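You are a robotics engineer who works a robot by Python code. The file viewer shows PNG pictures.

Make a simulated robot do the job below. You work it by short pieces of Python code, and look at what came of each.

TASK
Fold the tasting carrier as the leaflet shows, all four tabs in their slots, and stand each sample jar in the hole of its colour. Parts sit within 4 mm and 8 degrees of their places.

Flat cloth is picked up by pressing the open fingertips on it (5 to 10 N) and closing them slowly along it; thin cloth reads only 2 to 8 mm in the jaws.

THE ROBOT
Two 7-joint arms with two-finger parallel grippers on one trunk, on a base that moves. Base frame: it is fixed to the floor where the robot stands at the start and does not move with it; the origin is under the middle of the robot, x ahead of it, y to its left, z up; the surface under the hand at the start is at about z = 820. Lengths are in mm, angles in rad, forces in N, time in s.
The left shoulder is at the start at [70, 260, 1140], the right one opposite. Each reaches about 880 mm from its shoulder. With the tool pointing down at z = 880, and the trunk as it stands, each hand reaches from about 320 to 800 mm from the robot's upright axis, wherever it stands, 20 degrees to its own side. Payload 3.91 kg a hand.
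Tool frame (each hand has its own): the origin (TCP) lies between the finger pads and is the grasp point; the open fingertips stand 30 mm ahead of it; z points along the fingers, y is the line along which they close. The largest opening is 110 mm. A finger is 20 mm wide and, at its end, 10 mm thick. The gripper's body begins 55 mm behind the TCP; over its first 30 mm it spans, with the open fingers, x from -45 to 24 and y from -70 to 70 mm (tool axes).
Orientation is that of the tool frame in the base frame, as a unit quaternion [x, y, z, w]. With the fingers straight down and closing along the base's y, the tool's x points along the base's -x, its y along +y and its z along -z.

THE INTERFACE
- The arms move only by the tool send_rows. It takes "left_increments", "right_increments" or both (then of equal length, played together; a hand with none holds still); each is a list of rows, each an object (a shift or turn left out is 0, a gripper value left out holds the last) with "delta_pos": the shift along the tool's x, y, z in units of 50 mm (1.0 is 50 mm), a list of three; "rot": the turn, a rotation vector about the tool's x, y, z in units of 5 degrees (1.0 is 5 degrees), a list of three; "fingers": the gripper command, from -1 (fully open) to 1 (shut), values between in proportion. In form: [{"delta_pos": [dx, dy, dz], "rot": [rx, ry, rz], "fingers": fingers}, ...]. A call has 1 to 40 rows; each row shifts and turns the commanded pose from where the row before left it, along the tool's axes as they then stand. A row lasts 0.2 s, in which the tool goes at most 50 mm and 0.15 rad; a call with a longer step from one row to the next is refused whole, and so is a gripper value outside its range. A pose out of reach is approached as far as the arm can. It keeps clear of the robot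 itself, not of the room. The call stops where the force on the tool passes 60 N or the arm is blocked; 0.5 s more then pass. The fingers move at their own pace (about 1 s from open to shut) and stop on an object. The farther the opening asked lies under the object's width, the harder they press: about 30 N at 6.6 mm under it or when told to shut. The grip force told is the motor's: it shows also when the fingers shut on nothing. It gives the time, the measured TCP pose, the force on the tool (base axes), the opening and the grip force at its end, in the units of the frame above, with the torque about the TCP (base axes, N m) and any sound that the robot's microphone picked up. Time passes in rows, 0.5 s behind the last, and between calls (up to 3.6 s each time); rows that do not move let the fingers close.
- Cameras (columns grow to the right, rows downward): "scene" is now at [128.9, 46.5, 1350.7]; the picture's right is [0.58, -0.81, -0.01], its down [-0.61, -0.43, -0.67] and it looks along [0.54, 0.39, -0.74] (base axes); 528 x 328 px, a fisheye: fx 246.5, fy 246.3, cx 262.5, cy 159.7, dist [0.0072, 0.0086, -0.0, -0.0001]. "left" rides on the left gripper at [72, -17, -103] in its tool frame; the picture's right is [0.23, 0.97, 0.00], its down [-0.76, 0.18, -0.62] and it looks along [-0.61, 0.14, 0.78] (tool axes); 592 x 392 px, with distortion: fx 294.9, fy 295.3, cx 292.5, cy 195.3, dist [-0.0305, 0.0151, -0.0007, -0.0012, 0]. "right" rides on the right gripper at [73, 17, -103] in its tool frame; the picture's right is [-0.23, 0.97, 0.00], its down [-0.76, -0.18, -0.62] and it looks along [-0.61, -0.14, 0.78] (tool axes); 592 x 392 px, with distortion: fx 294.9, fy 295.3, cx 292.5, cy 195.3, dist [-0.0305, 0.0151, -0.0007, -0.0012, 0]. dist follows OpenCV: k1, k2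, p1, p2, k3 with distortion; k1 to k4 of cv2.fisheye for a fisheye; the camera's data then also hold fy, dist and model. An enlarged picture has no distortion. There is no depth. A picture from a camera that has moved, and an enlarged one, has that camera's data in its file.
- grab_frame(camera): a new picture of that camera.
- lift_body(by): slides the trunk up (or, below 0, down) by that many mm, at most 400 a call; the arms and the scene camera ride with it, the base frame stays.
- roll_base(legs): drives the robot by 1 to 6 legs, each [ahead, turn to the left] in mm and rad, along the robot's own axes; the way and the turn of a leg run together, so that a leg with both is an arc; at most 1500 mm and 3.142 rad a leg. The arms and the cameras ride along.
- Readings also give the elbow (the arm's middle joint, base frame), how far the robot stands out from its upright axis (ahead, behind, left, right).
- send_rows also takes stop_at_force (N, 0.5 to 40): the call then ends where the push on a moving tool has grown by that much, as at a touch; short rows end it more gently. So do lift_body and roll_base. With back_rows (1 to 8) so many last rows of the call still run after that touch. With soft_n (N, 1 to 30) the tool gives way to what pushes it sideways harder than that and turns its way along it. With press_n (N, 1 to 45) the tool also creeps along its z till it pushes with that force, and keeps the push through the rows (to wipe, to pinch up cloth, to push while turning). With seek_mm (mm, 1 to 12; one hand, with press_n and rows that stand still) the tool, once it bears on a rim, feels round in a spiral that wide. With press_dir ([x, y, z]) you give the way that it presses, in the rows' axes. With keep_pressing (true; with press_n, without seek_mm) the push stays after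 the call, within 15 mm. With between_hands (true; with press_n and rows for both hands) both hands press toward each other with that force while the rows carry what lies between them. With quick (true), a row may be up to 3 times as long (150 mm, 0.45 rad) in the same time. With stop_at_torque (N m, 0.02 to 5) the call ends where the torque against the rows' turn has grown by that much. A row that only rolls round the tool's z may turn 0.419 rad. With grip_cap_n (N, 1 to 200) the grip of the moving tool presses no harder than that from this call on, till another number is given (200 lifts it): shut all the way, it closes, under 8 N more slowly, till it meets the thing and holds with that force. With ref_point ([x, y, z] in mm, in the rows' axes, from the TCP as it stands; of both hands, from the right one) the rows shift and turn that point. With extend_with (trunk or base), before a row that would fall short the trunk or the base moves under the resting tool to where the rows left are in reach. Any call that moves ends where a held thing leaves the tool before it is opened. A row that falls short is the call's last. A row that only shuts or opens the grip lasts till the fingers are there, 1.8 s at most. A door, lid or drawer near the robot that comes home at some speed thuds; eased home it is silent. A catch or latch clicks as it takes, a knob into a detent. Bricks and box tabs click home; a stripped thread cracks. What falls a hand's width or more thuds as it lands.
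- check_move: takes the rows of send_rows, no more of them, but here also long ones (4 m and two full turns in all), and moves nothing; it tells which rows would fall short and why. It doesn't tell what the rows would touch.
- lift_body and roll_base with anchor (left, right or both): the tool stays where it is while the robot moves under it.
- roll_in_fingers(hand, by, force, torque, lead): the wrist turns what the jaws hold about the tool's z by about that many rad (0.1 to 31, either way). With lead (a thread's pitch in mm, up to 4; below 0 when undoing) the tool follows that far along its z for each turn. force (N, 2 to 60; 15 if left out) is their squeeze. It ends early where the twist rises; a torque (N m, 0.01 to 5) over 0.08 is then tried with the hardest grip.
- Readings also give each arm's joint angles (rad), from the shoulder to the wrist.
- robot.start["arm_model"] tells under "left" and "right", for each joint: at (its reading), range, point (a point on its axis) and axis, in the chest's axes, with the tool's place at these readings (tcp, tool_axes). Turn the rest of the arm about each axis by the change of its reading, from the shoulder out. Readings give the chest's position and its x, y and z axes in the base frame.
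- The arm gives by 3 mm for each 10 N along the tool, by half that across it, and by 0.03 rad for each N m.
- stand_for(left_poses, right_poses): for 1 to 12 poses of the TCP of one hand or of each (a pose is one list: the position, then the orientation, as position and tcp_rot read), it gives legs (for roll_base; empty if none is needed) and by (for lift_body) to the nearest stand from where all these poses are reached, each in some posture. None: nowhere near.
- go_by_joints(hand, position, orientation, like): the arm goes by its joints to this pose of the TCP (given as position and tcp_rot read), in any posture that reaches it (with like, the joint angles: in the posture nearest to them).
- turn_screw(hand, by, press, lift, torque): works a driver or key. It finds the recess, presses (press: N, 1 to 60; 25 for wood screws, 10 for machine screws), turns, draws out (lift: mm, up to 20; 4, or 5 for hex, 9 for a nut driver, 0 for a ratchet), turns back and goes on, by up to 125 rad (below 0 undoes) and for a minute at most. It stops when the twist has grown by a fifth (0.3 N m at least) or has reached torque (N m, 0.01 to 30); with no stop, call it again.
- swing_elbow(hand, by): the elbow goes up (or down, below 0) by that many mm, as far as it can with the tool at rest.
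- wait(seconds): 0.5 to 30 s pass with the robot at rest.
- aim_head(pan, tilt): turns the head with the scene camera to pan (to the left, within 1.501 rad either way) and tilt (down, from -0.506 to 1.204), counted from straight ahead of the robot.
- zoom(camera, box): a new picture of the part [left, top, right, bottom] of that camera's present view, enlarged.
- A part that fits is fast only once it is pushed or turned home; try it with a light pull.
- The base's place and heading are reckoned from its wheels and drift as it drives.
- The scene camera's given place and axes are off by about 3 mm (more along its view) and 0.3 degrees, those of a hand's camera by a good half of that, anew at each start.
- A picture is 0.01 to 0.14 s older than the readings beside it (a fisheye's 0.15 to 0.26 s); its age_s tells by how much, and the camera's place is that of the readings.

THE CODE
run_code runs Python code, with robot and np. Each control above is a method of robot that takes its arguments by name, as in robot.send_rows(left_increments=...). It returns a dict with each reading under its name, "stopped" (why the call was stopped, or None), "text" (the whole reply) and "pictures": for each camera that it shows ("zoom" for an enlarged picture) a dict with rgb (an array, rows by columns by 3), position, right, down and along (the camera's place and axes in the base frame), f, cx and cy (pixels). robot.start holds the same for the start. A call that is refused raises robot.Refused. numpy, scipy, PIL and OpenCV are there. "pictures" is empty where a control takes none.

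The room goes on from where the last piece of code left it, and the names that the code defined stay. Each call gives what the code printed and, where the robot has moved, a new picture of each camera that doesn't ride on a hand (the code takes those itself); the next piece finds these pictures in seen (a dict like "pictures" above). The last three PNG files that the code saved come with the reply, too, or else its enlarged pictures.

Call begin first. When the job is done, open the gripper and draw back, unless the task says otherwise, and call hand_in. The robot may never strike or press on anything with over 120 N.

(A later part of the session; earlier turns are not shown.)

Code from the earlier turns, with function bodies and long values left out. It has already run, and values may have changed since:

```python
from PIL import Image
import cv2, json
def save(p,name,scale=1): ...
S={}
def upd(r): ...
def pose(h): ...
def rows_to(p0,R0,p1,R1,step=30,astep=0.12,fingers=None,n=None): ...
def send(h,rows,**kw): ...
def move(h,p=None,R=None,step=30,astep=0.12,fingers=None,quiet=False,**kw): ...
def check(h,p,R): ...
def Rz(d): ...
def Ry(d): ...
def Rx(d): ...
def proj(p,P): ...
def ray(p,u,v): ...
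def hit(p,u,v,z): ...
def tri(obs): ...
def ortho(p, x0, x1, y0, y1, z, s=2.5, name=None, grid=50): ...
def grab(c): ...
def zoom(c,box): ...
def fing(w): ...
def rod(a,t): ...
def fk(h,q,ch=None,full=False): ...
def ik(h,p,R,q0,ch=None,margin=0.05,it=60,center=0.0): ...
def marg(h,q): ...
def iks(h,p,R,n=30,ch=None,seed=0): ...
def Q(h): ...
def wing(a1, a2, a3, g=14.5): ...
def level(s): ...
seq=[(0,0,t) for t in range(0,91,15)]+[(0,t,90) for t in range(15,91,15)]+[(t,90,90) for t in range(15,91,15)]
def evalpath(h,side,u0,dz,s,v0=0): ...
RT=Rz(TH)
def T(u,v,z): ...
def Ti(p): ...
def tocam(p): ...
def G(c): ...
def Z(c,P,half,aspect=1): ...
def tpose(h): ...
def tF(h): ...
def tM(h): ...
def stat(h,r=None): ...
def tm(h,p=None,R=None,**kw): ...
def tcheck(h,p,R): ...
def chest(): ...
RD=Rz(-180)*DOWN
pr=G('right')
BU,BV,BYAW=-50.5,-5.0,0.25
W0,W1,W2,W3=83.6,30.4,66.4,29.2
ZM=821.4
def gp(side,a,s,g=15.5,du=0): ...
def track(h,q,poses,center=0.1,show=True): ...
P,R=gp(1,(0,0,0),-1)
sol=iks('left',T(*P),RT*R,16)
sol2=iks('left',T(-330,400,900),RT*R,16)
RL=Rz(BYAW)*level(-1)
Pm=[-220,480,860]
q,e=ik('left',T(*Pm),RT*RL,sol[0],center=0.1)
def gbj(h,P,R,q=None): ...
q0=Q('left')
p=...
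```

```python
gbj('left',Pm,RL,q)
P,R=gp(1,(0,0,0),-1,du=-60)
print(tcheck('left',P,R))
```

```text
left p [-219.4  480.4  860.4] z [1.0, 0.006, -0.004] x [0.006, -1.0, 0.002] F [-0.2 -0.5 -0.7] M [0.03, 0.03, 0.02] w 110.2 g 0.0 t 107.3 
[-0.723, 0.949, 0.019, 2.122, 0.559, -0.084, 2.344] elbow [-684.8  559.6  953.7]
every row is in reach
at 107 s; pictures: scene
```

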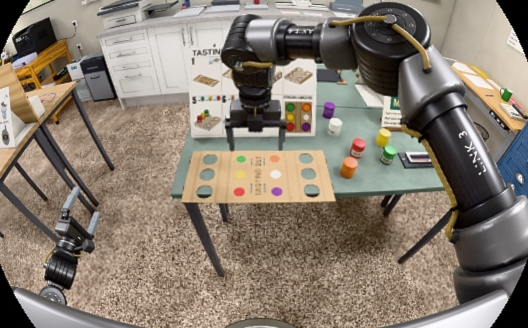

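```python
P,R=gp(1,(0,0,0),-1,du=-45)
tm('left',P,R,fingers=fing(24)); print(Q('left').tolist(),Ti(S['left_elbow']))
pl=G('left'); save(pl,'l.png',2)
def draw(p,segs,name,scale=2,col=(0,0,255)):
    im=np.array(Image.fromarray(p['rgb']).resize((int(p['rgb'].shape[1]*scale),int(p['rgb'].shape[0]*scale)),Image.LANCZOS))
    for a,b in segs:
        uv=(proj(p,np.linspace(a,b,20))+0.5)*scale-0.5
        if np.isnan(uv).any() or np.abs(uv).max()>5000: continue
        cv2.polylines(im,[np.round(uv*16).astype(np.int32)],False,col,1,cv2.LINE_AA,4)
    Image.fromarray(im).save(name)
def Bp(u,v,z): return np.array([BU,BV,0])+Rz(BYAW).apply([u,v,z])
def model(aL,aR,zoff=1.5):
    segs=[]; H=98.5
    for side,a in((1,aL),(-1,aR)):
        ang=np.radians(np.r_[0,np.cumsum(a)]); L=[W0,W1,W2,W3]; o,z=0,ZM+zoff; pts=[(o,z)]
        for l,t in zip(L,ang): o+=l*np.cos(t); z+=l*np.sin(t); pts.append((o,z))
        for i in range(4):
            (o0,z0),(o1,z1)=pts[i],pts[i+1]
            for u in(-H,H): segs.append((Bp(u,side*o0,z0),Bp(u,side*o1,z1)))
            segs.append((Bp(-H,side*o1,z1),Bp(H,side*o1,z1)))
        for u in (-50,50): segs.append((Bp(u-16,side*18.6,ZM+1.5),Bp(u+16,side*18.6,ZM+1.5)))
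    return segs
draw(pl,model((0,0,0),(0,0,0)),'l2.png')
zs=Z('scene',[-130,170,822],35); draw(zs,model((0,0,0),(0,0,0)),'z.png')
```

```text
left p [-201.4  190.   821.1] z [1.0, 0.006, 0.005] x [0.006, -1.0, -0.003] F [ 0.2 -1.   0. ] M [0.03, -0.03, 0.0] w 24.5 g 0.2 t 109.9 
[-0.332, 0.199, -0.522, 2.201, 0.585, -0.201, 1.435] [-662.1  309.   778.4]
at 110 s; pictures: scene, l.png, l2.png, z.png
```

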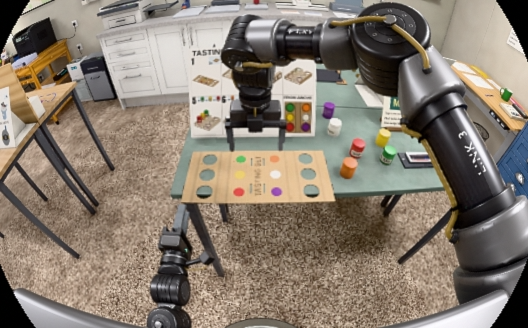

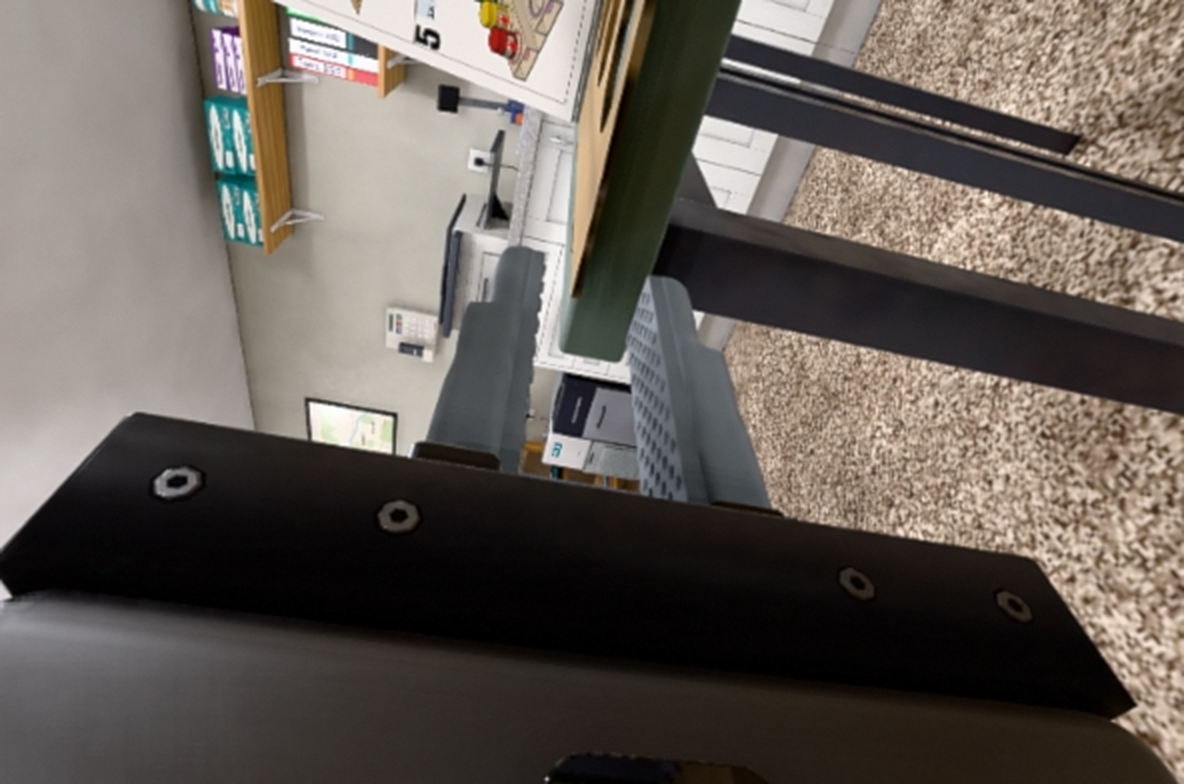

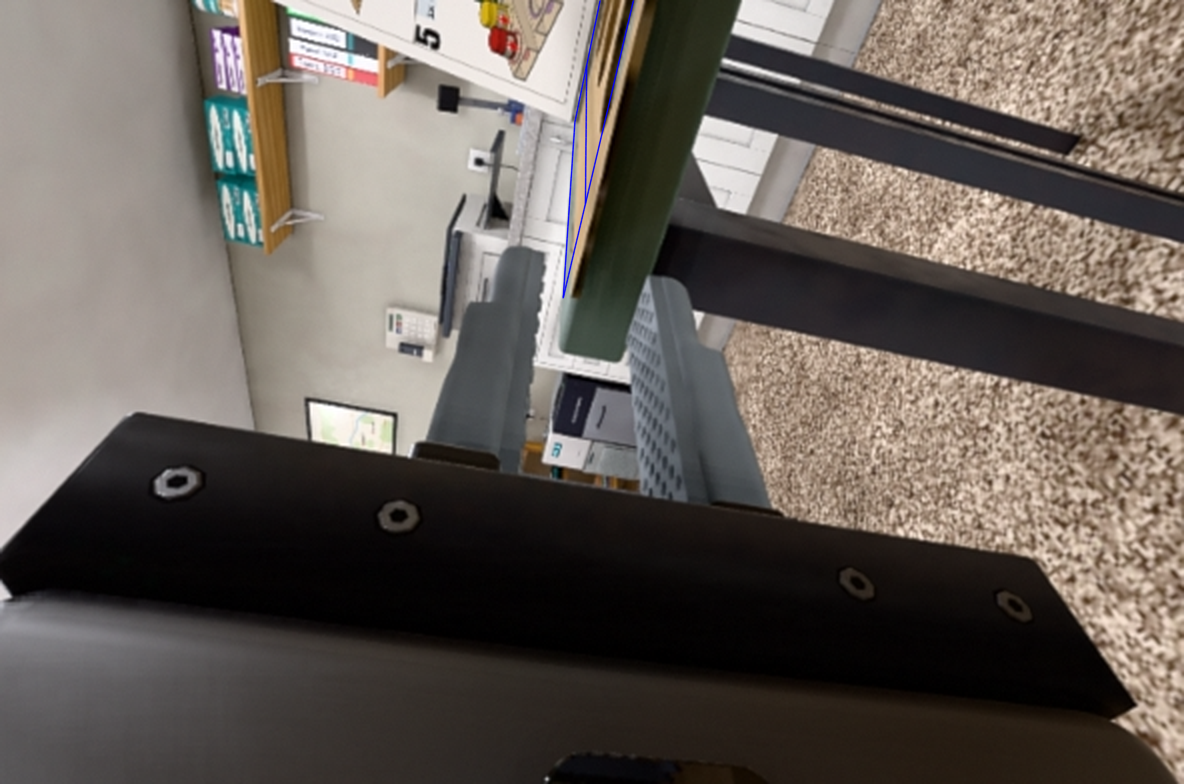

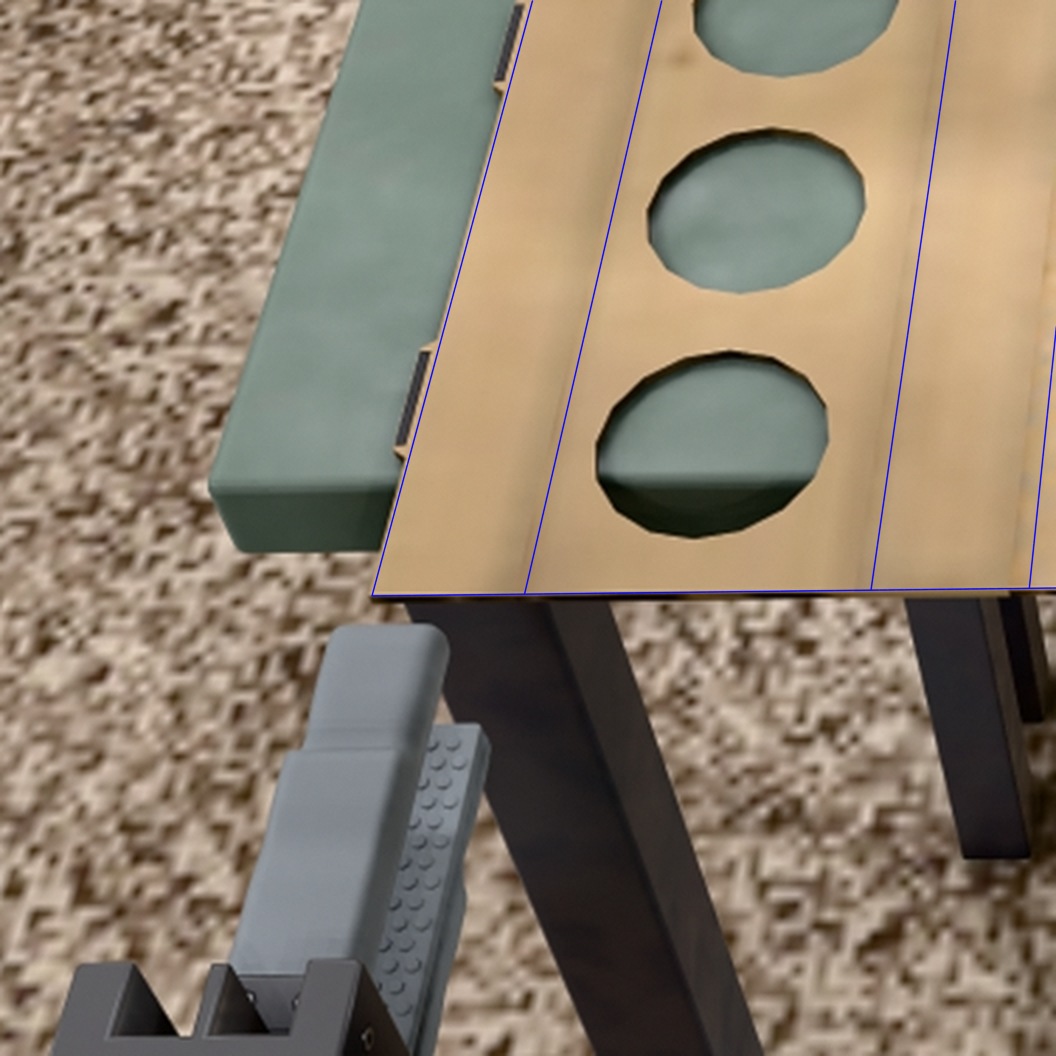

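```python
tm('right',[BU,BV-12,868],RD,step=20,fingers=fing(60))
tm('right',[BU,BV-12,848],RD,step=2,stop_at_force=3)
r=upd(robot.send_rows(right_increments=[{}]*4,press_n=6,keep_pressing=True)); stat('right')
P,R=gp(1,(0,0,0),-1); P[2]-=1.0
r=tm('left',P,R,step=4,stop_at_force=3)
pl=G('left'); 
def toolsegs(h):
    p,R=tpose(h); w=S[h+'_grip_width']/2; segs=[]
    for s in(-1,1):
        c=[p+R.apply([x,s*w,z]) for x,z in((10,-20),(10,30),(-10,30),(-10,-20))]
        segs+=[(c[i],c[i+1]) for i in range(3)]
    return segs
zl=Z('left',tpose('left')[0]+[20,0,0],60); draw(zl,model((0,0,0),(0,0,0))+toolsegs('left'),'l.png')
zs=Z('scene',[-130,170,822],35); draw(zs,model((0,0,0),(0,0,0)),'z.png')
save(G('right'),'r.png',2)
```

```text
right p [-50.8 -19.3 867.3] z [-0.001, -0.006, -1.0] x [1.0, -0.006, -0.001] F [-0.2 -0.3  0.3] M [0.03, -0.02, 0.0] w 74.9 g 0.1 t 111.4 
right p [-50.4 -17.5 853.6] z [-0.002, 0.0, -1.0] x [1.0, -0.006, -0.002] F [-0.8 -0.5  0.5] M [-0.05, -0.01, 0.0] w 60.2 g 0.1 t 114.0 STOP stopped in row 10 (right hand): the force on the tool changed by as much as was asked; the
right p [-50.4 -17.5 853.4] z [0.0, 0.002, -1.0] x [1.0, -0.006, 0.0] F [-0.2 -1.1  6.6] M [-0.1, -0.0, -0.01] w 60.2 g 0.1 t 115.0 
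left p [-155.9  188.6  820.9] z [1.0, 0.004, -0.002] x [0.004, -1.0, -0.002] F [0.2 0.1 0.6] M [-0.0, -0.02, 0.0] w 24.5 g 0.2 t 117.8
at 118 s; pictures: scene, l.png, z.png, r.png
```

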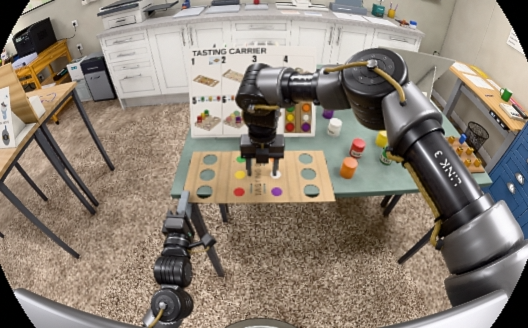

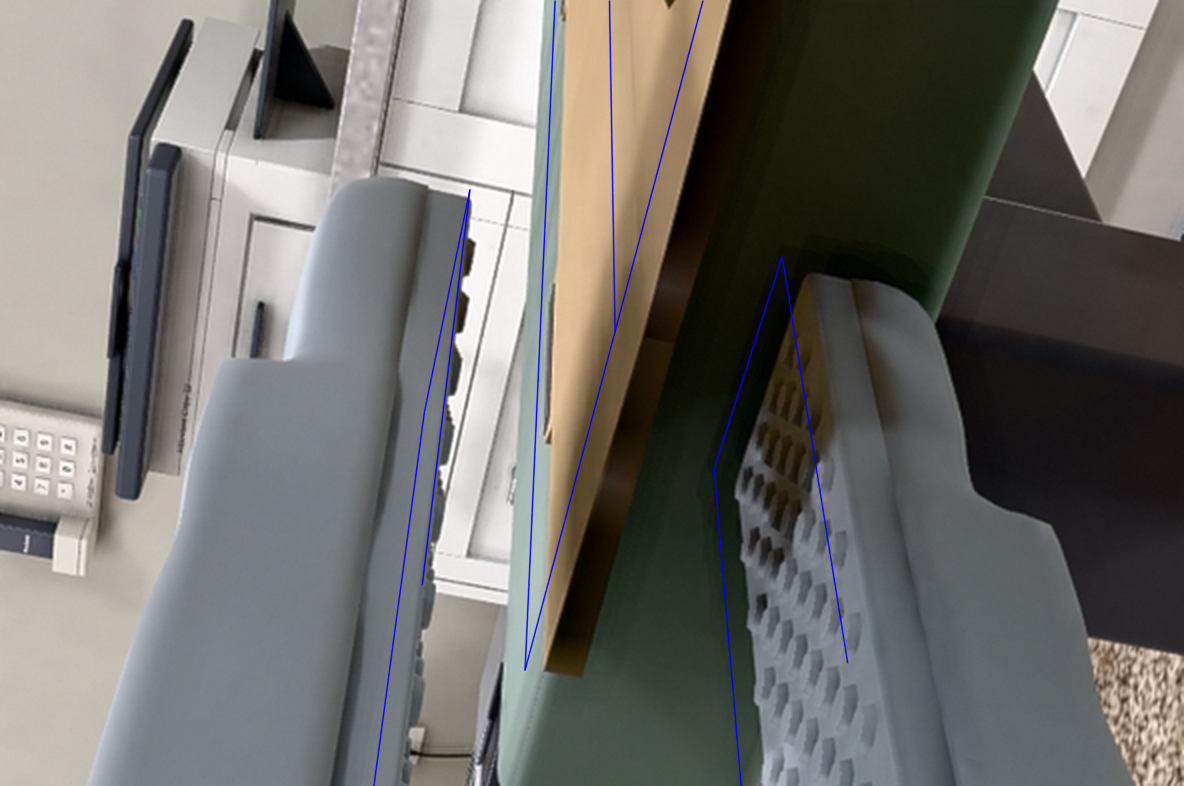

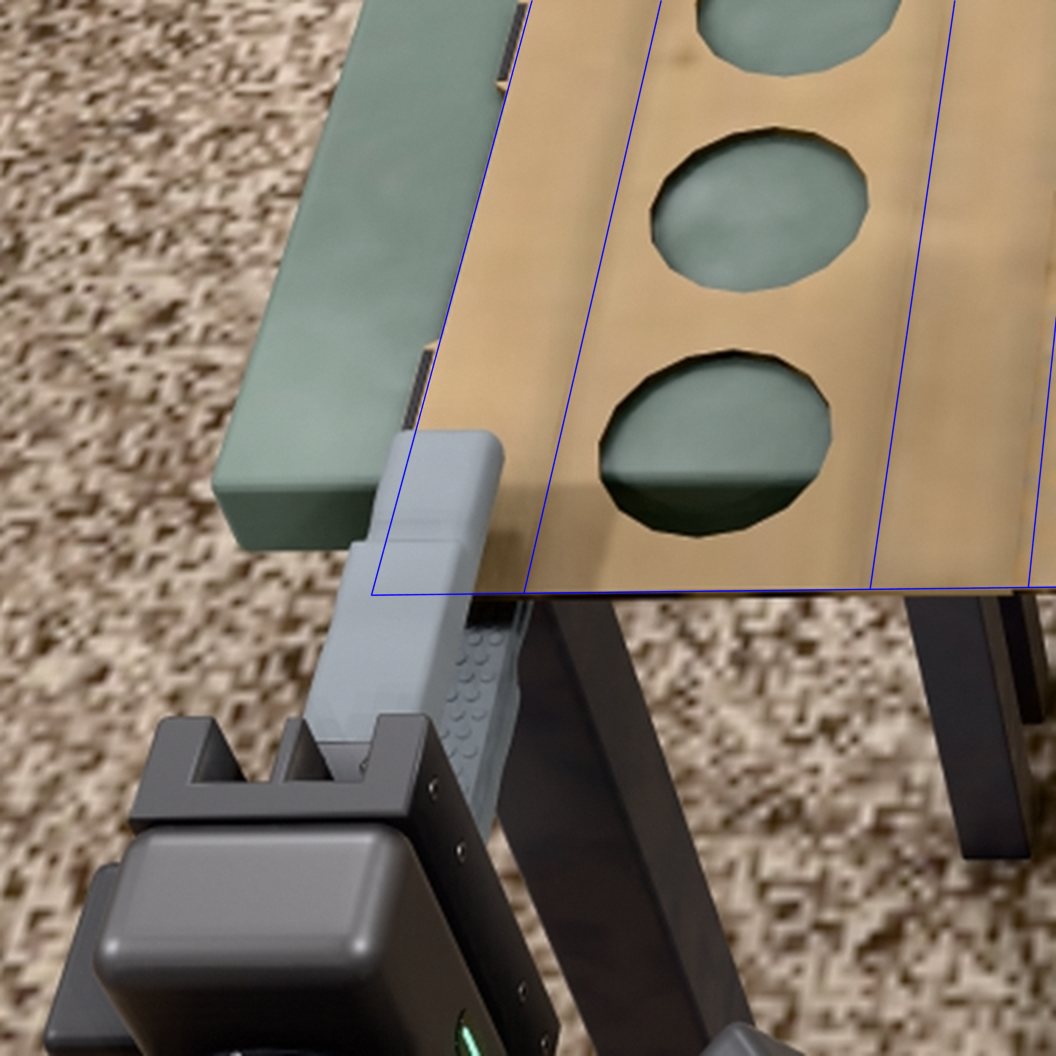

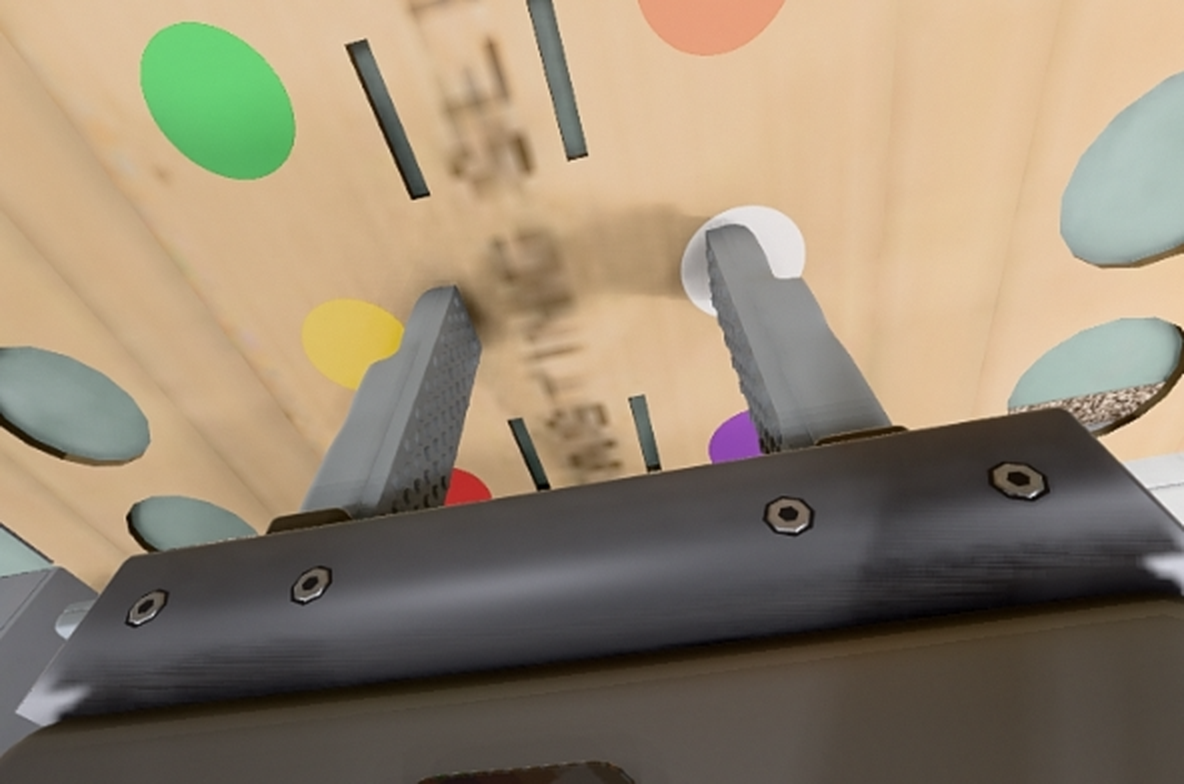

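```python
P,R=gp(1,(0,0,0),-1); P[2]=821.0
tm('left',P,R,step=2)
r=send('left',[{'fingers':fing(10)}]); 
r=send('left',[{'fingers':1}],grip_cap_n=25); 
r=upd(robot.wait(seconds=0.6)); stat('left'); stat('right')
zl=Z('left',tpose('left')[0]+[20,0,0],60); draw(zl,model((0,0,0),(0,0,0))+toolsegs('left'),'l.png')
```

```text
left p [-158.1  192.   820.8] z [1.0, 0.006, -0.005] x [0.006, -1.0, -0.001] F [ 0.2 -0.2 -0.3] M [0.02, -0.0, 0.02] w 24.5 g 0.0 t 118.7 
left p [-156.7  191.2  821.7] z [1.0, 0.006, 0.002] x [0.006, -1.0, 0.0] F [ 0.7 -0.4  3.9] M [-0.01, 0.01, 0.01] w 1.8 g 26.8 t 121.1 
right p [-50.4 -17.5 853.4] z [0.0, 0.002, -1.0] x [1.0, -0.006, 0.0] F [-0.8 -0.2  7.1] M [-0.09, -0.0, 0.0] w 60.2 g 0.0 t 121.1
at 121 s; pictures: scene, l.png
```

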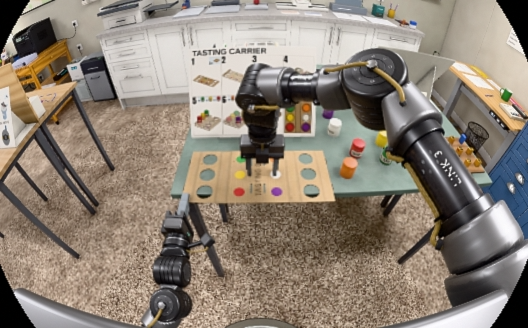

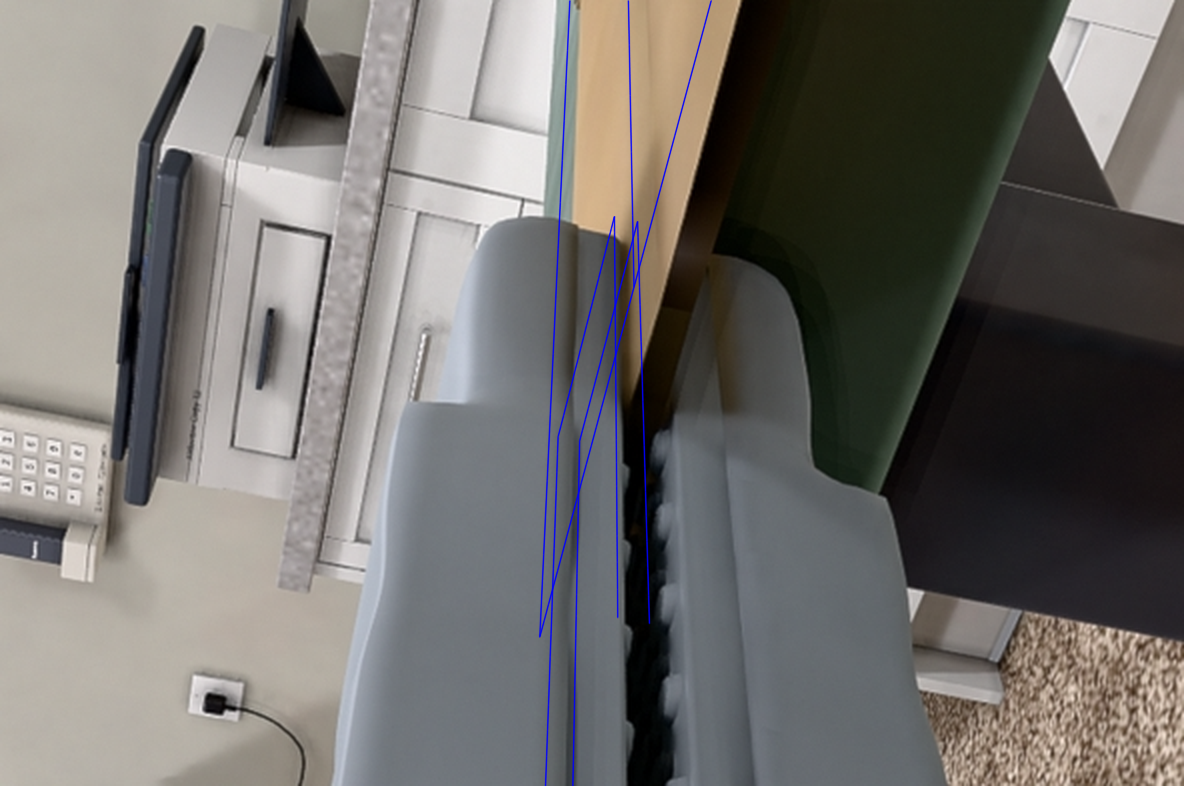

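```python
def follow(h,poses,**kw):
    p,R=pose(h); rows=[]
    for P,Rr in poses:
        p1,R1=T(*P),RT*Rr
        rows+=rows_to(p,R,p1,R1,step=30,astep=0.14); p,R=p1,R1
    while rows:
        r=send(h,rows[:40],**kw); rows=rows[40:]
        if r['stopped']:break
    for l in r['text'].split('\n'):
        if any(w in l.lower() for w in ('sound','click','thud','heard','short','microph')): print('  >>',l)
    return r
def rest(t=0.5): return upd(robot.wait(seconds=t))
ZM=822.0; gL=16.3
def gpz(side,a,s,g,dz=0,do=0,du=0):
    P,R=gp(side,a,s,g,du); return P+[0,side*do,dz],R
for a0,a1 in((0,15),(15,30)):
    r=follow('left',[gpz(1,(0,0,t),-1,gL,dz=t/60) for t in np.linspace(a0,a1,6)[1:]]); rest(); stat('left'); stat('right')
zs=Z('scene',[-110,150,830],40); draw(zs,model((0,0,30),(0,0,0)),'z.png')
```

```text
left p [-157.7  191.8  825.3] z [1.0, 0.004, -0.003] x [0.004, -0.967, -0.253] F [ 1.2 -1.   1.5] M [-0.13, -0.13, 0.02] w 1.8 g 27.0 t 123.0 
right p [-50.4 -17.5 853.4] z [0.0, 0.002, -1.0] x [1.0, -0.006, 0.0] F [0.3 0.3 6.8] M [-0.11, -0.02, 0.0] w 60.2 g 0.0 t 123.0 
left p [-157.7  189.1  830.3] z [1.0, 0.004, 0.002] x [0.005, -0.866, -0.5] F [0.5 1.7 2. ] M [-0.1, -0.14, 0.28] w 1.8 g 26.8 t 124.9 
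right p [-50.4 -17.5 853.4] z [0.0, 0.002, -1.0] x [1.0, -0.006, 0.0] F [-0.1 -0.3  5.6] M [-0.07, -0.02, -0.06] w 60.2 g 0.1 t 124.9
at 125 s; pictures: scene, z.png
```

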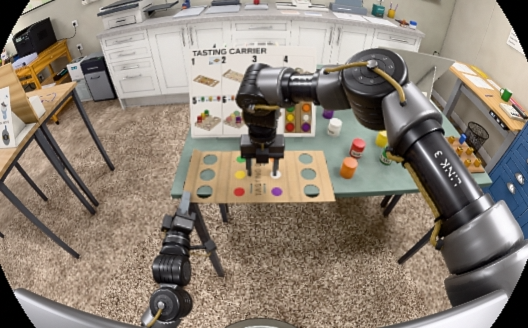

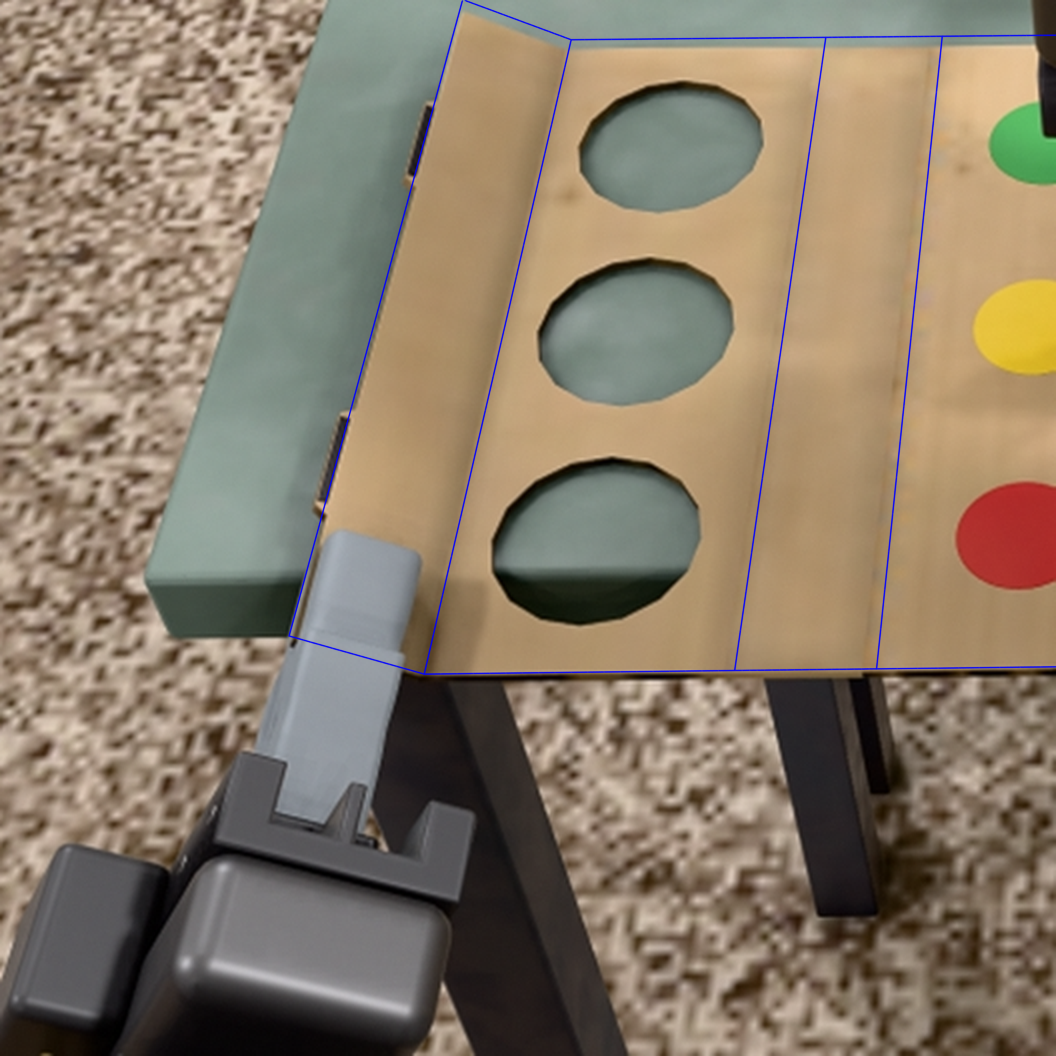

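```python
for a0,a1 in((30,60),(60,90)):
    r=follow('left',[gpz(1,(0,0,t),-1,gL,dz=t/60,do=t/90*1.0) for t in np.linspace(a0,a1,9)[1:]]); rest(); stat('left'); stat('right')
zs=Z('scene',[-110,150,830],40); draw(zs,model((0,0,90),(0,0,0)),'z.png')
pl=G('left'); draw(pl,model((0,0,90),(0,0,0)),'l.png')
```

```text
left p [-155.4  182.5  838.4] z [1.0, -0.0, 0.002] x [0.001, -0.5, -0.866] F [-1.3  1.4 -0.4] M [-0.08, 0.02, -0.01] w 1.8 g 26.7 t 127.4 
right p [-50.3 -17.7 853.4] z [0.0, 0.002, -1.0] x [1.0, -0.008, 0.0] F [0.5 0.1 6.6] M [-0.08, -0.03, -0.06] w 60.2 g 0.1 t 127.4 
left p [-157.4  176.3  838.4] z [1.0, 0.007, 0.001] x [0.0, 0.006, -1.0] F [ 0.  -3.9  3.6] M [-0.1, 0.25, -0.14] w 1.8 g 26.6 t 129.8 
right p [-50.8 -17.2 853.4] z [0.0, 0.002, -1.0] x [1.0, -0.004, 0.0] F [-0.5  1.8  6.9] M [-0.07, 0.0, 0.02] w 59.4 g 0.1 t 129.8
at 130 s; pictures: scene, z.png, l.png
```

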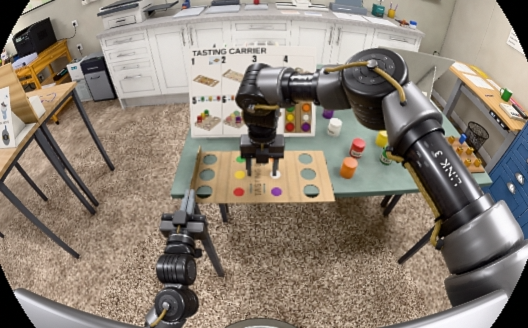

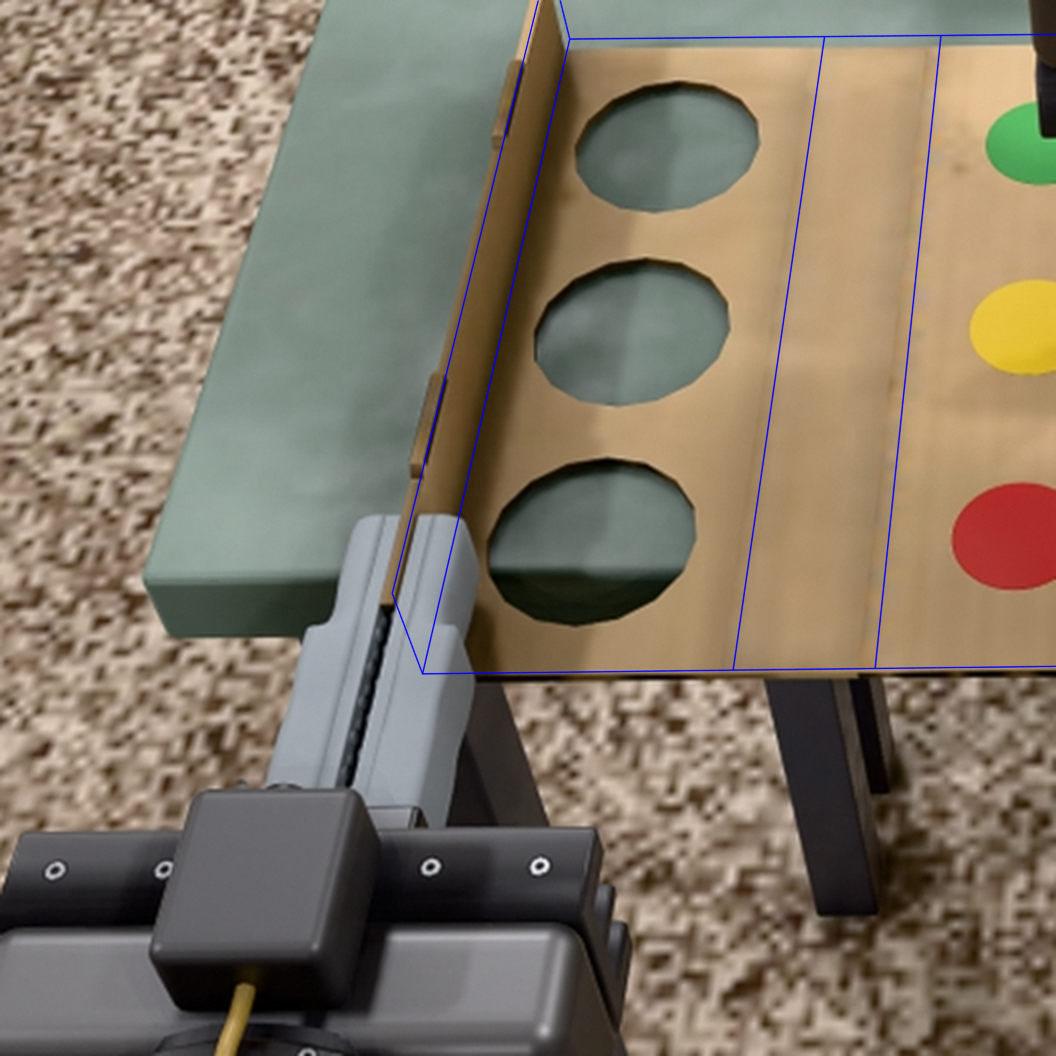

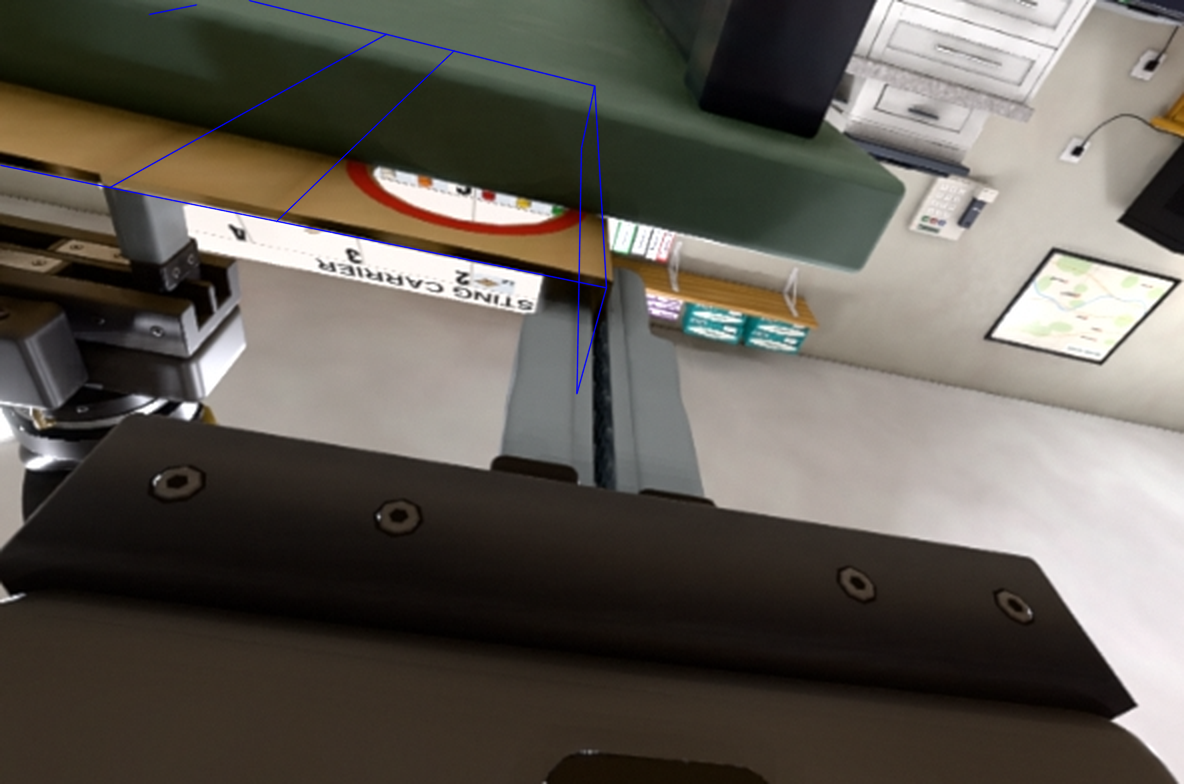

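```python
r=follow('left',[gpz(1,(0,0,t),-1,gL,dz=1.5,do=0.3) for t in np.linspace(90,110,6)[1:]]); rest(); stat('left'); stat('right')
for t0,t1 in ((110,100),(100,90),(90,80)):
    r=follow('left',[gpz(1,(0,0,t),-1,gL,dz=1.5,do=0.3) for t in np.linspace(t0,t1,4)[1:]]); rest(); stat('left')
    if tM('left')[0]>-0.015: break
```

```text
left p [-156.2  169.2  839.8] z [1.0, 0.001, -0.0] x [-0.0, 0.338, -0.941] F [ 1.8 -3.2  1. ] M [-0.05, 0.04, 0.02] w 1.8 g 26.5 t 131.8 
right p [-50.8 -17.1 853.4] z [0.0, 0.002, -1.0] x [1.0, -0.006, 0.0] F [-0.6  2.9  6.6] M [-0.11, 0.02, -0.05] w 59.5 g 0.0 t 131.8 
left p [-156.9  173.2  838.8] z [1.0, 0.001, -0.0] x [-0.0, 0.168, -0.986] F [ 1.1 -3.5  3.1] M [-0.08, -0.05, -0.01] w 1.8 g 27.1 t 133.3 
left p [-157.7  174.9  839.2] z [1.0, 0.009, 0.0] x [0.0, 0.004, -1.0] F [ 0.4 -0.6 -0.8] M [-0.04, 0.08, -0.15] w 1.8 g 27.0 t 134.8 
left p [-155.   178.3  840.4] z [1.0, -0.001, 0.0] x [-0.0, -0.173, -0.985] F [-0.2  0.6  1. ] M [0.01, -0.01, -0.04] w 1.8 g 26.8 t 136.3
at 136 s; pictures: scene
```

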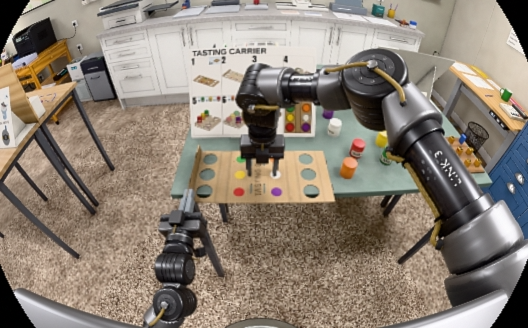

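```python
r=send('left',[{'fingers':fing(18)}]); rest(1.5); stat('left')
zs=Z('scene',[-110,150,830],40); draw(zs,model((0,0,80),(0,0,0)),'z.png')
pl=Z('left',[-140,175,830],60); draw(pl,model((0,0,80),(0,0,0)),'l.png')
```

```text
left p [-154.9  178.4  840. ] z [1.0, 0.008, -0.001] x [0.001, -0.173, -0.985] F [ 0.5 -0.2  0.3] M [-0.02, 0.0, -0.02] w 17.8 g 0.1 t 139.0
at 139 s; pictures: scene, z.png, l.png
```

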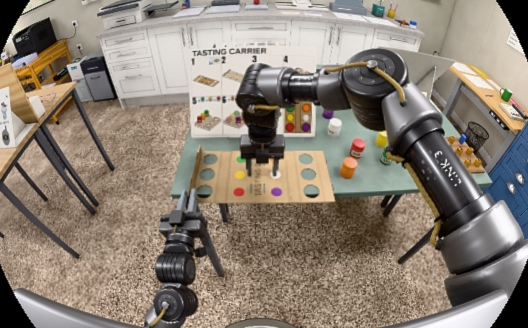

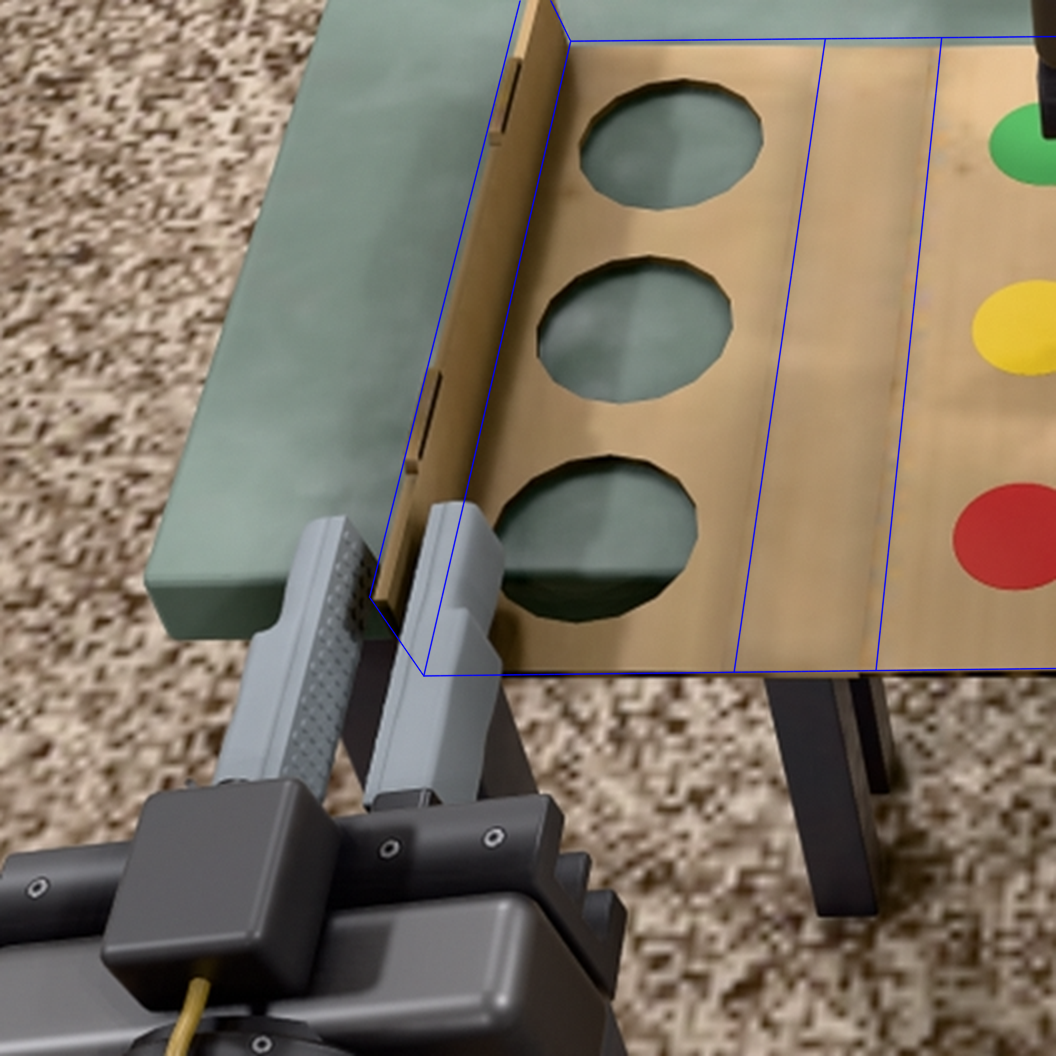

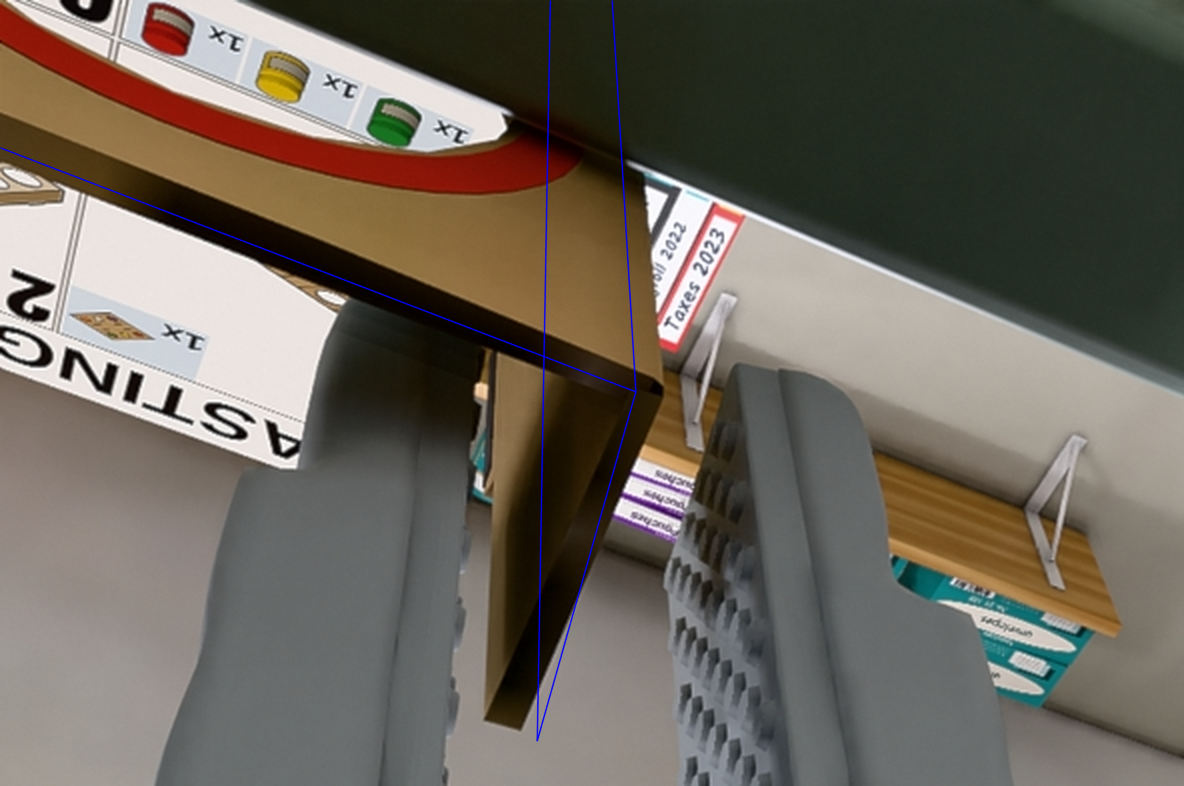

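```python
p,R=tpose('left'); tm('left',p+[-50,0,0],R,step=8)
seq2=[(0,0,0),(0,0,55),(0,0,110),(0,45,90),(0,90,90),(0,110,90),(45,90,90),(90,90,90)]
for s in(1,-1):
    P,R=gp(-1,(0,0,0),s)
    sol=iks('left',T(*P),RT*R,16)
    print('s',s,[np.round(q,2).tolist() for q in sol])
    if sol: track('left',sol[0],[gp(-1,a,s) for a in seq2])
```

```text
left p [-204.6  176.9  839.1] z [1.0, 0.008, -0.001] x [0.001, -0.173, -0.985] F [ 0.5  0.4 -0.1] M [-0.0, -0.01, -0.02] w 17.8 g 0.1 t 140.9 
s 1 []
s -1 []
at 141 s; pictures: scene
```

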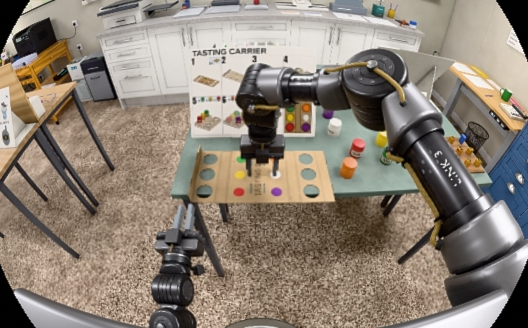

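```python
BV=-4.4
def holdpose(side,du=0,v=55):
    return np.array([BU,BV,0])+Rz(BYAW).apply([-98.5+23-30+du,side*v,ZM]),Rz(BYAW)*level(side)
P,R=holdpose(1,-48); print(tcheck('left',P,R))
tm('left',P,R,fingers=fing(20)); print(Q('left').tolist(),Ti(S['left_elbow']))
P,R=holdpose(1); tm('left',P,R,step=4,stop_at_force=3)
tm('left',P,R)
zl=Z('left',tpose('left')[0]+[20,0,0],70); draw(zl,model((0,0,85),(0,0,0))+toolsegs('left'),'l.png')
```

```text
every row is in reach
left p [-205.8   52.   822.8] z [1.0, 0.002, -0.002] x [-0.002, 1.0, 0.0] F [-0.3  0.7 -1. ] M [-0.01, 0.02, 0.03] w 20.1 g 0.1 t 144.4 
[-0.229, -0.042, -0.846, 2.039, 0.826, -0.091, -1.958] [-632.5  214.2  764.4]
left p [-156.6   50.4  820.8] z [1.0, -0.002, -0.002] x [0.002, 1.0, -0.004] F [-0.4  0.7  1. ] M [-0.02, 0.02, -0.01] w 20.1 g 0.0 t 147.6 
left p [-156.3   50.5  824. ] z [1.0, 0.012, -0.003] x [-0.012, 1.0, 0.005] F [-0.2 -0.2  0.7] M [-0.03, -0.03, 0.02] w 20.1 g 0.0 t 148.2
at 148 s; pictures: scene, l.png
```

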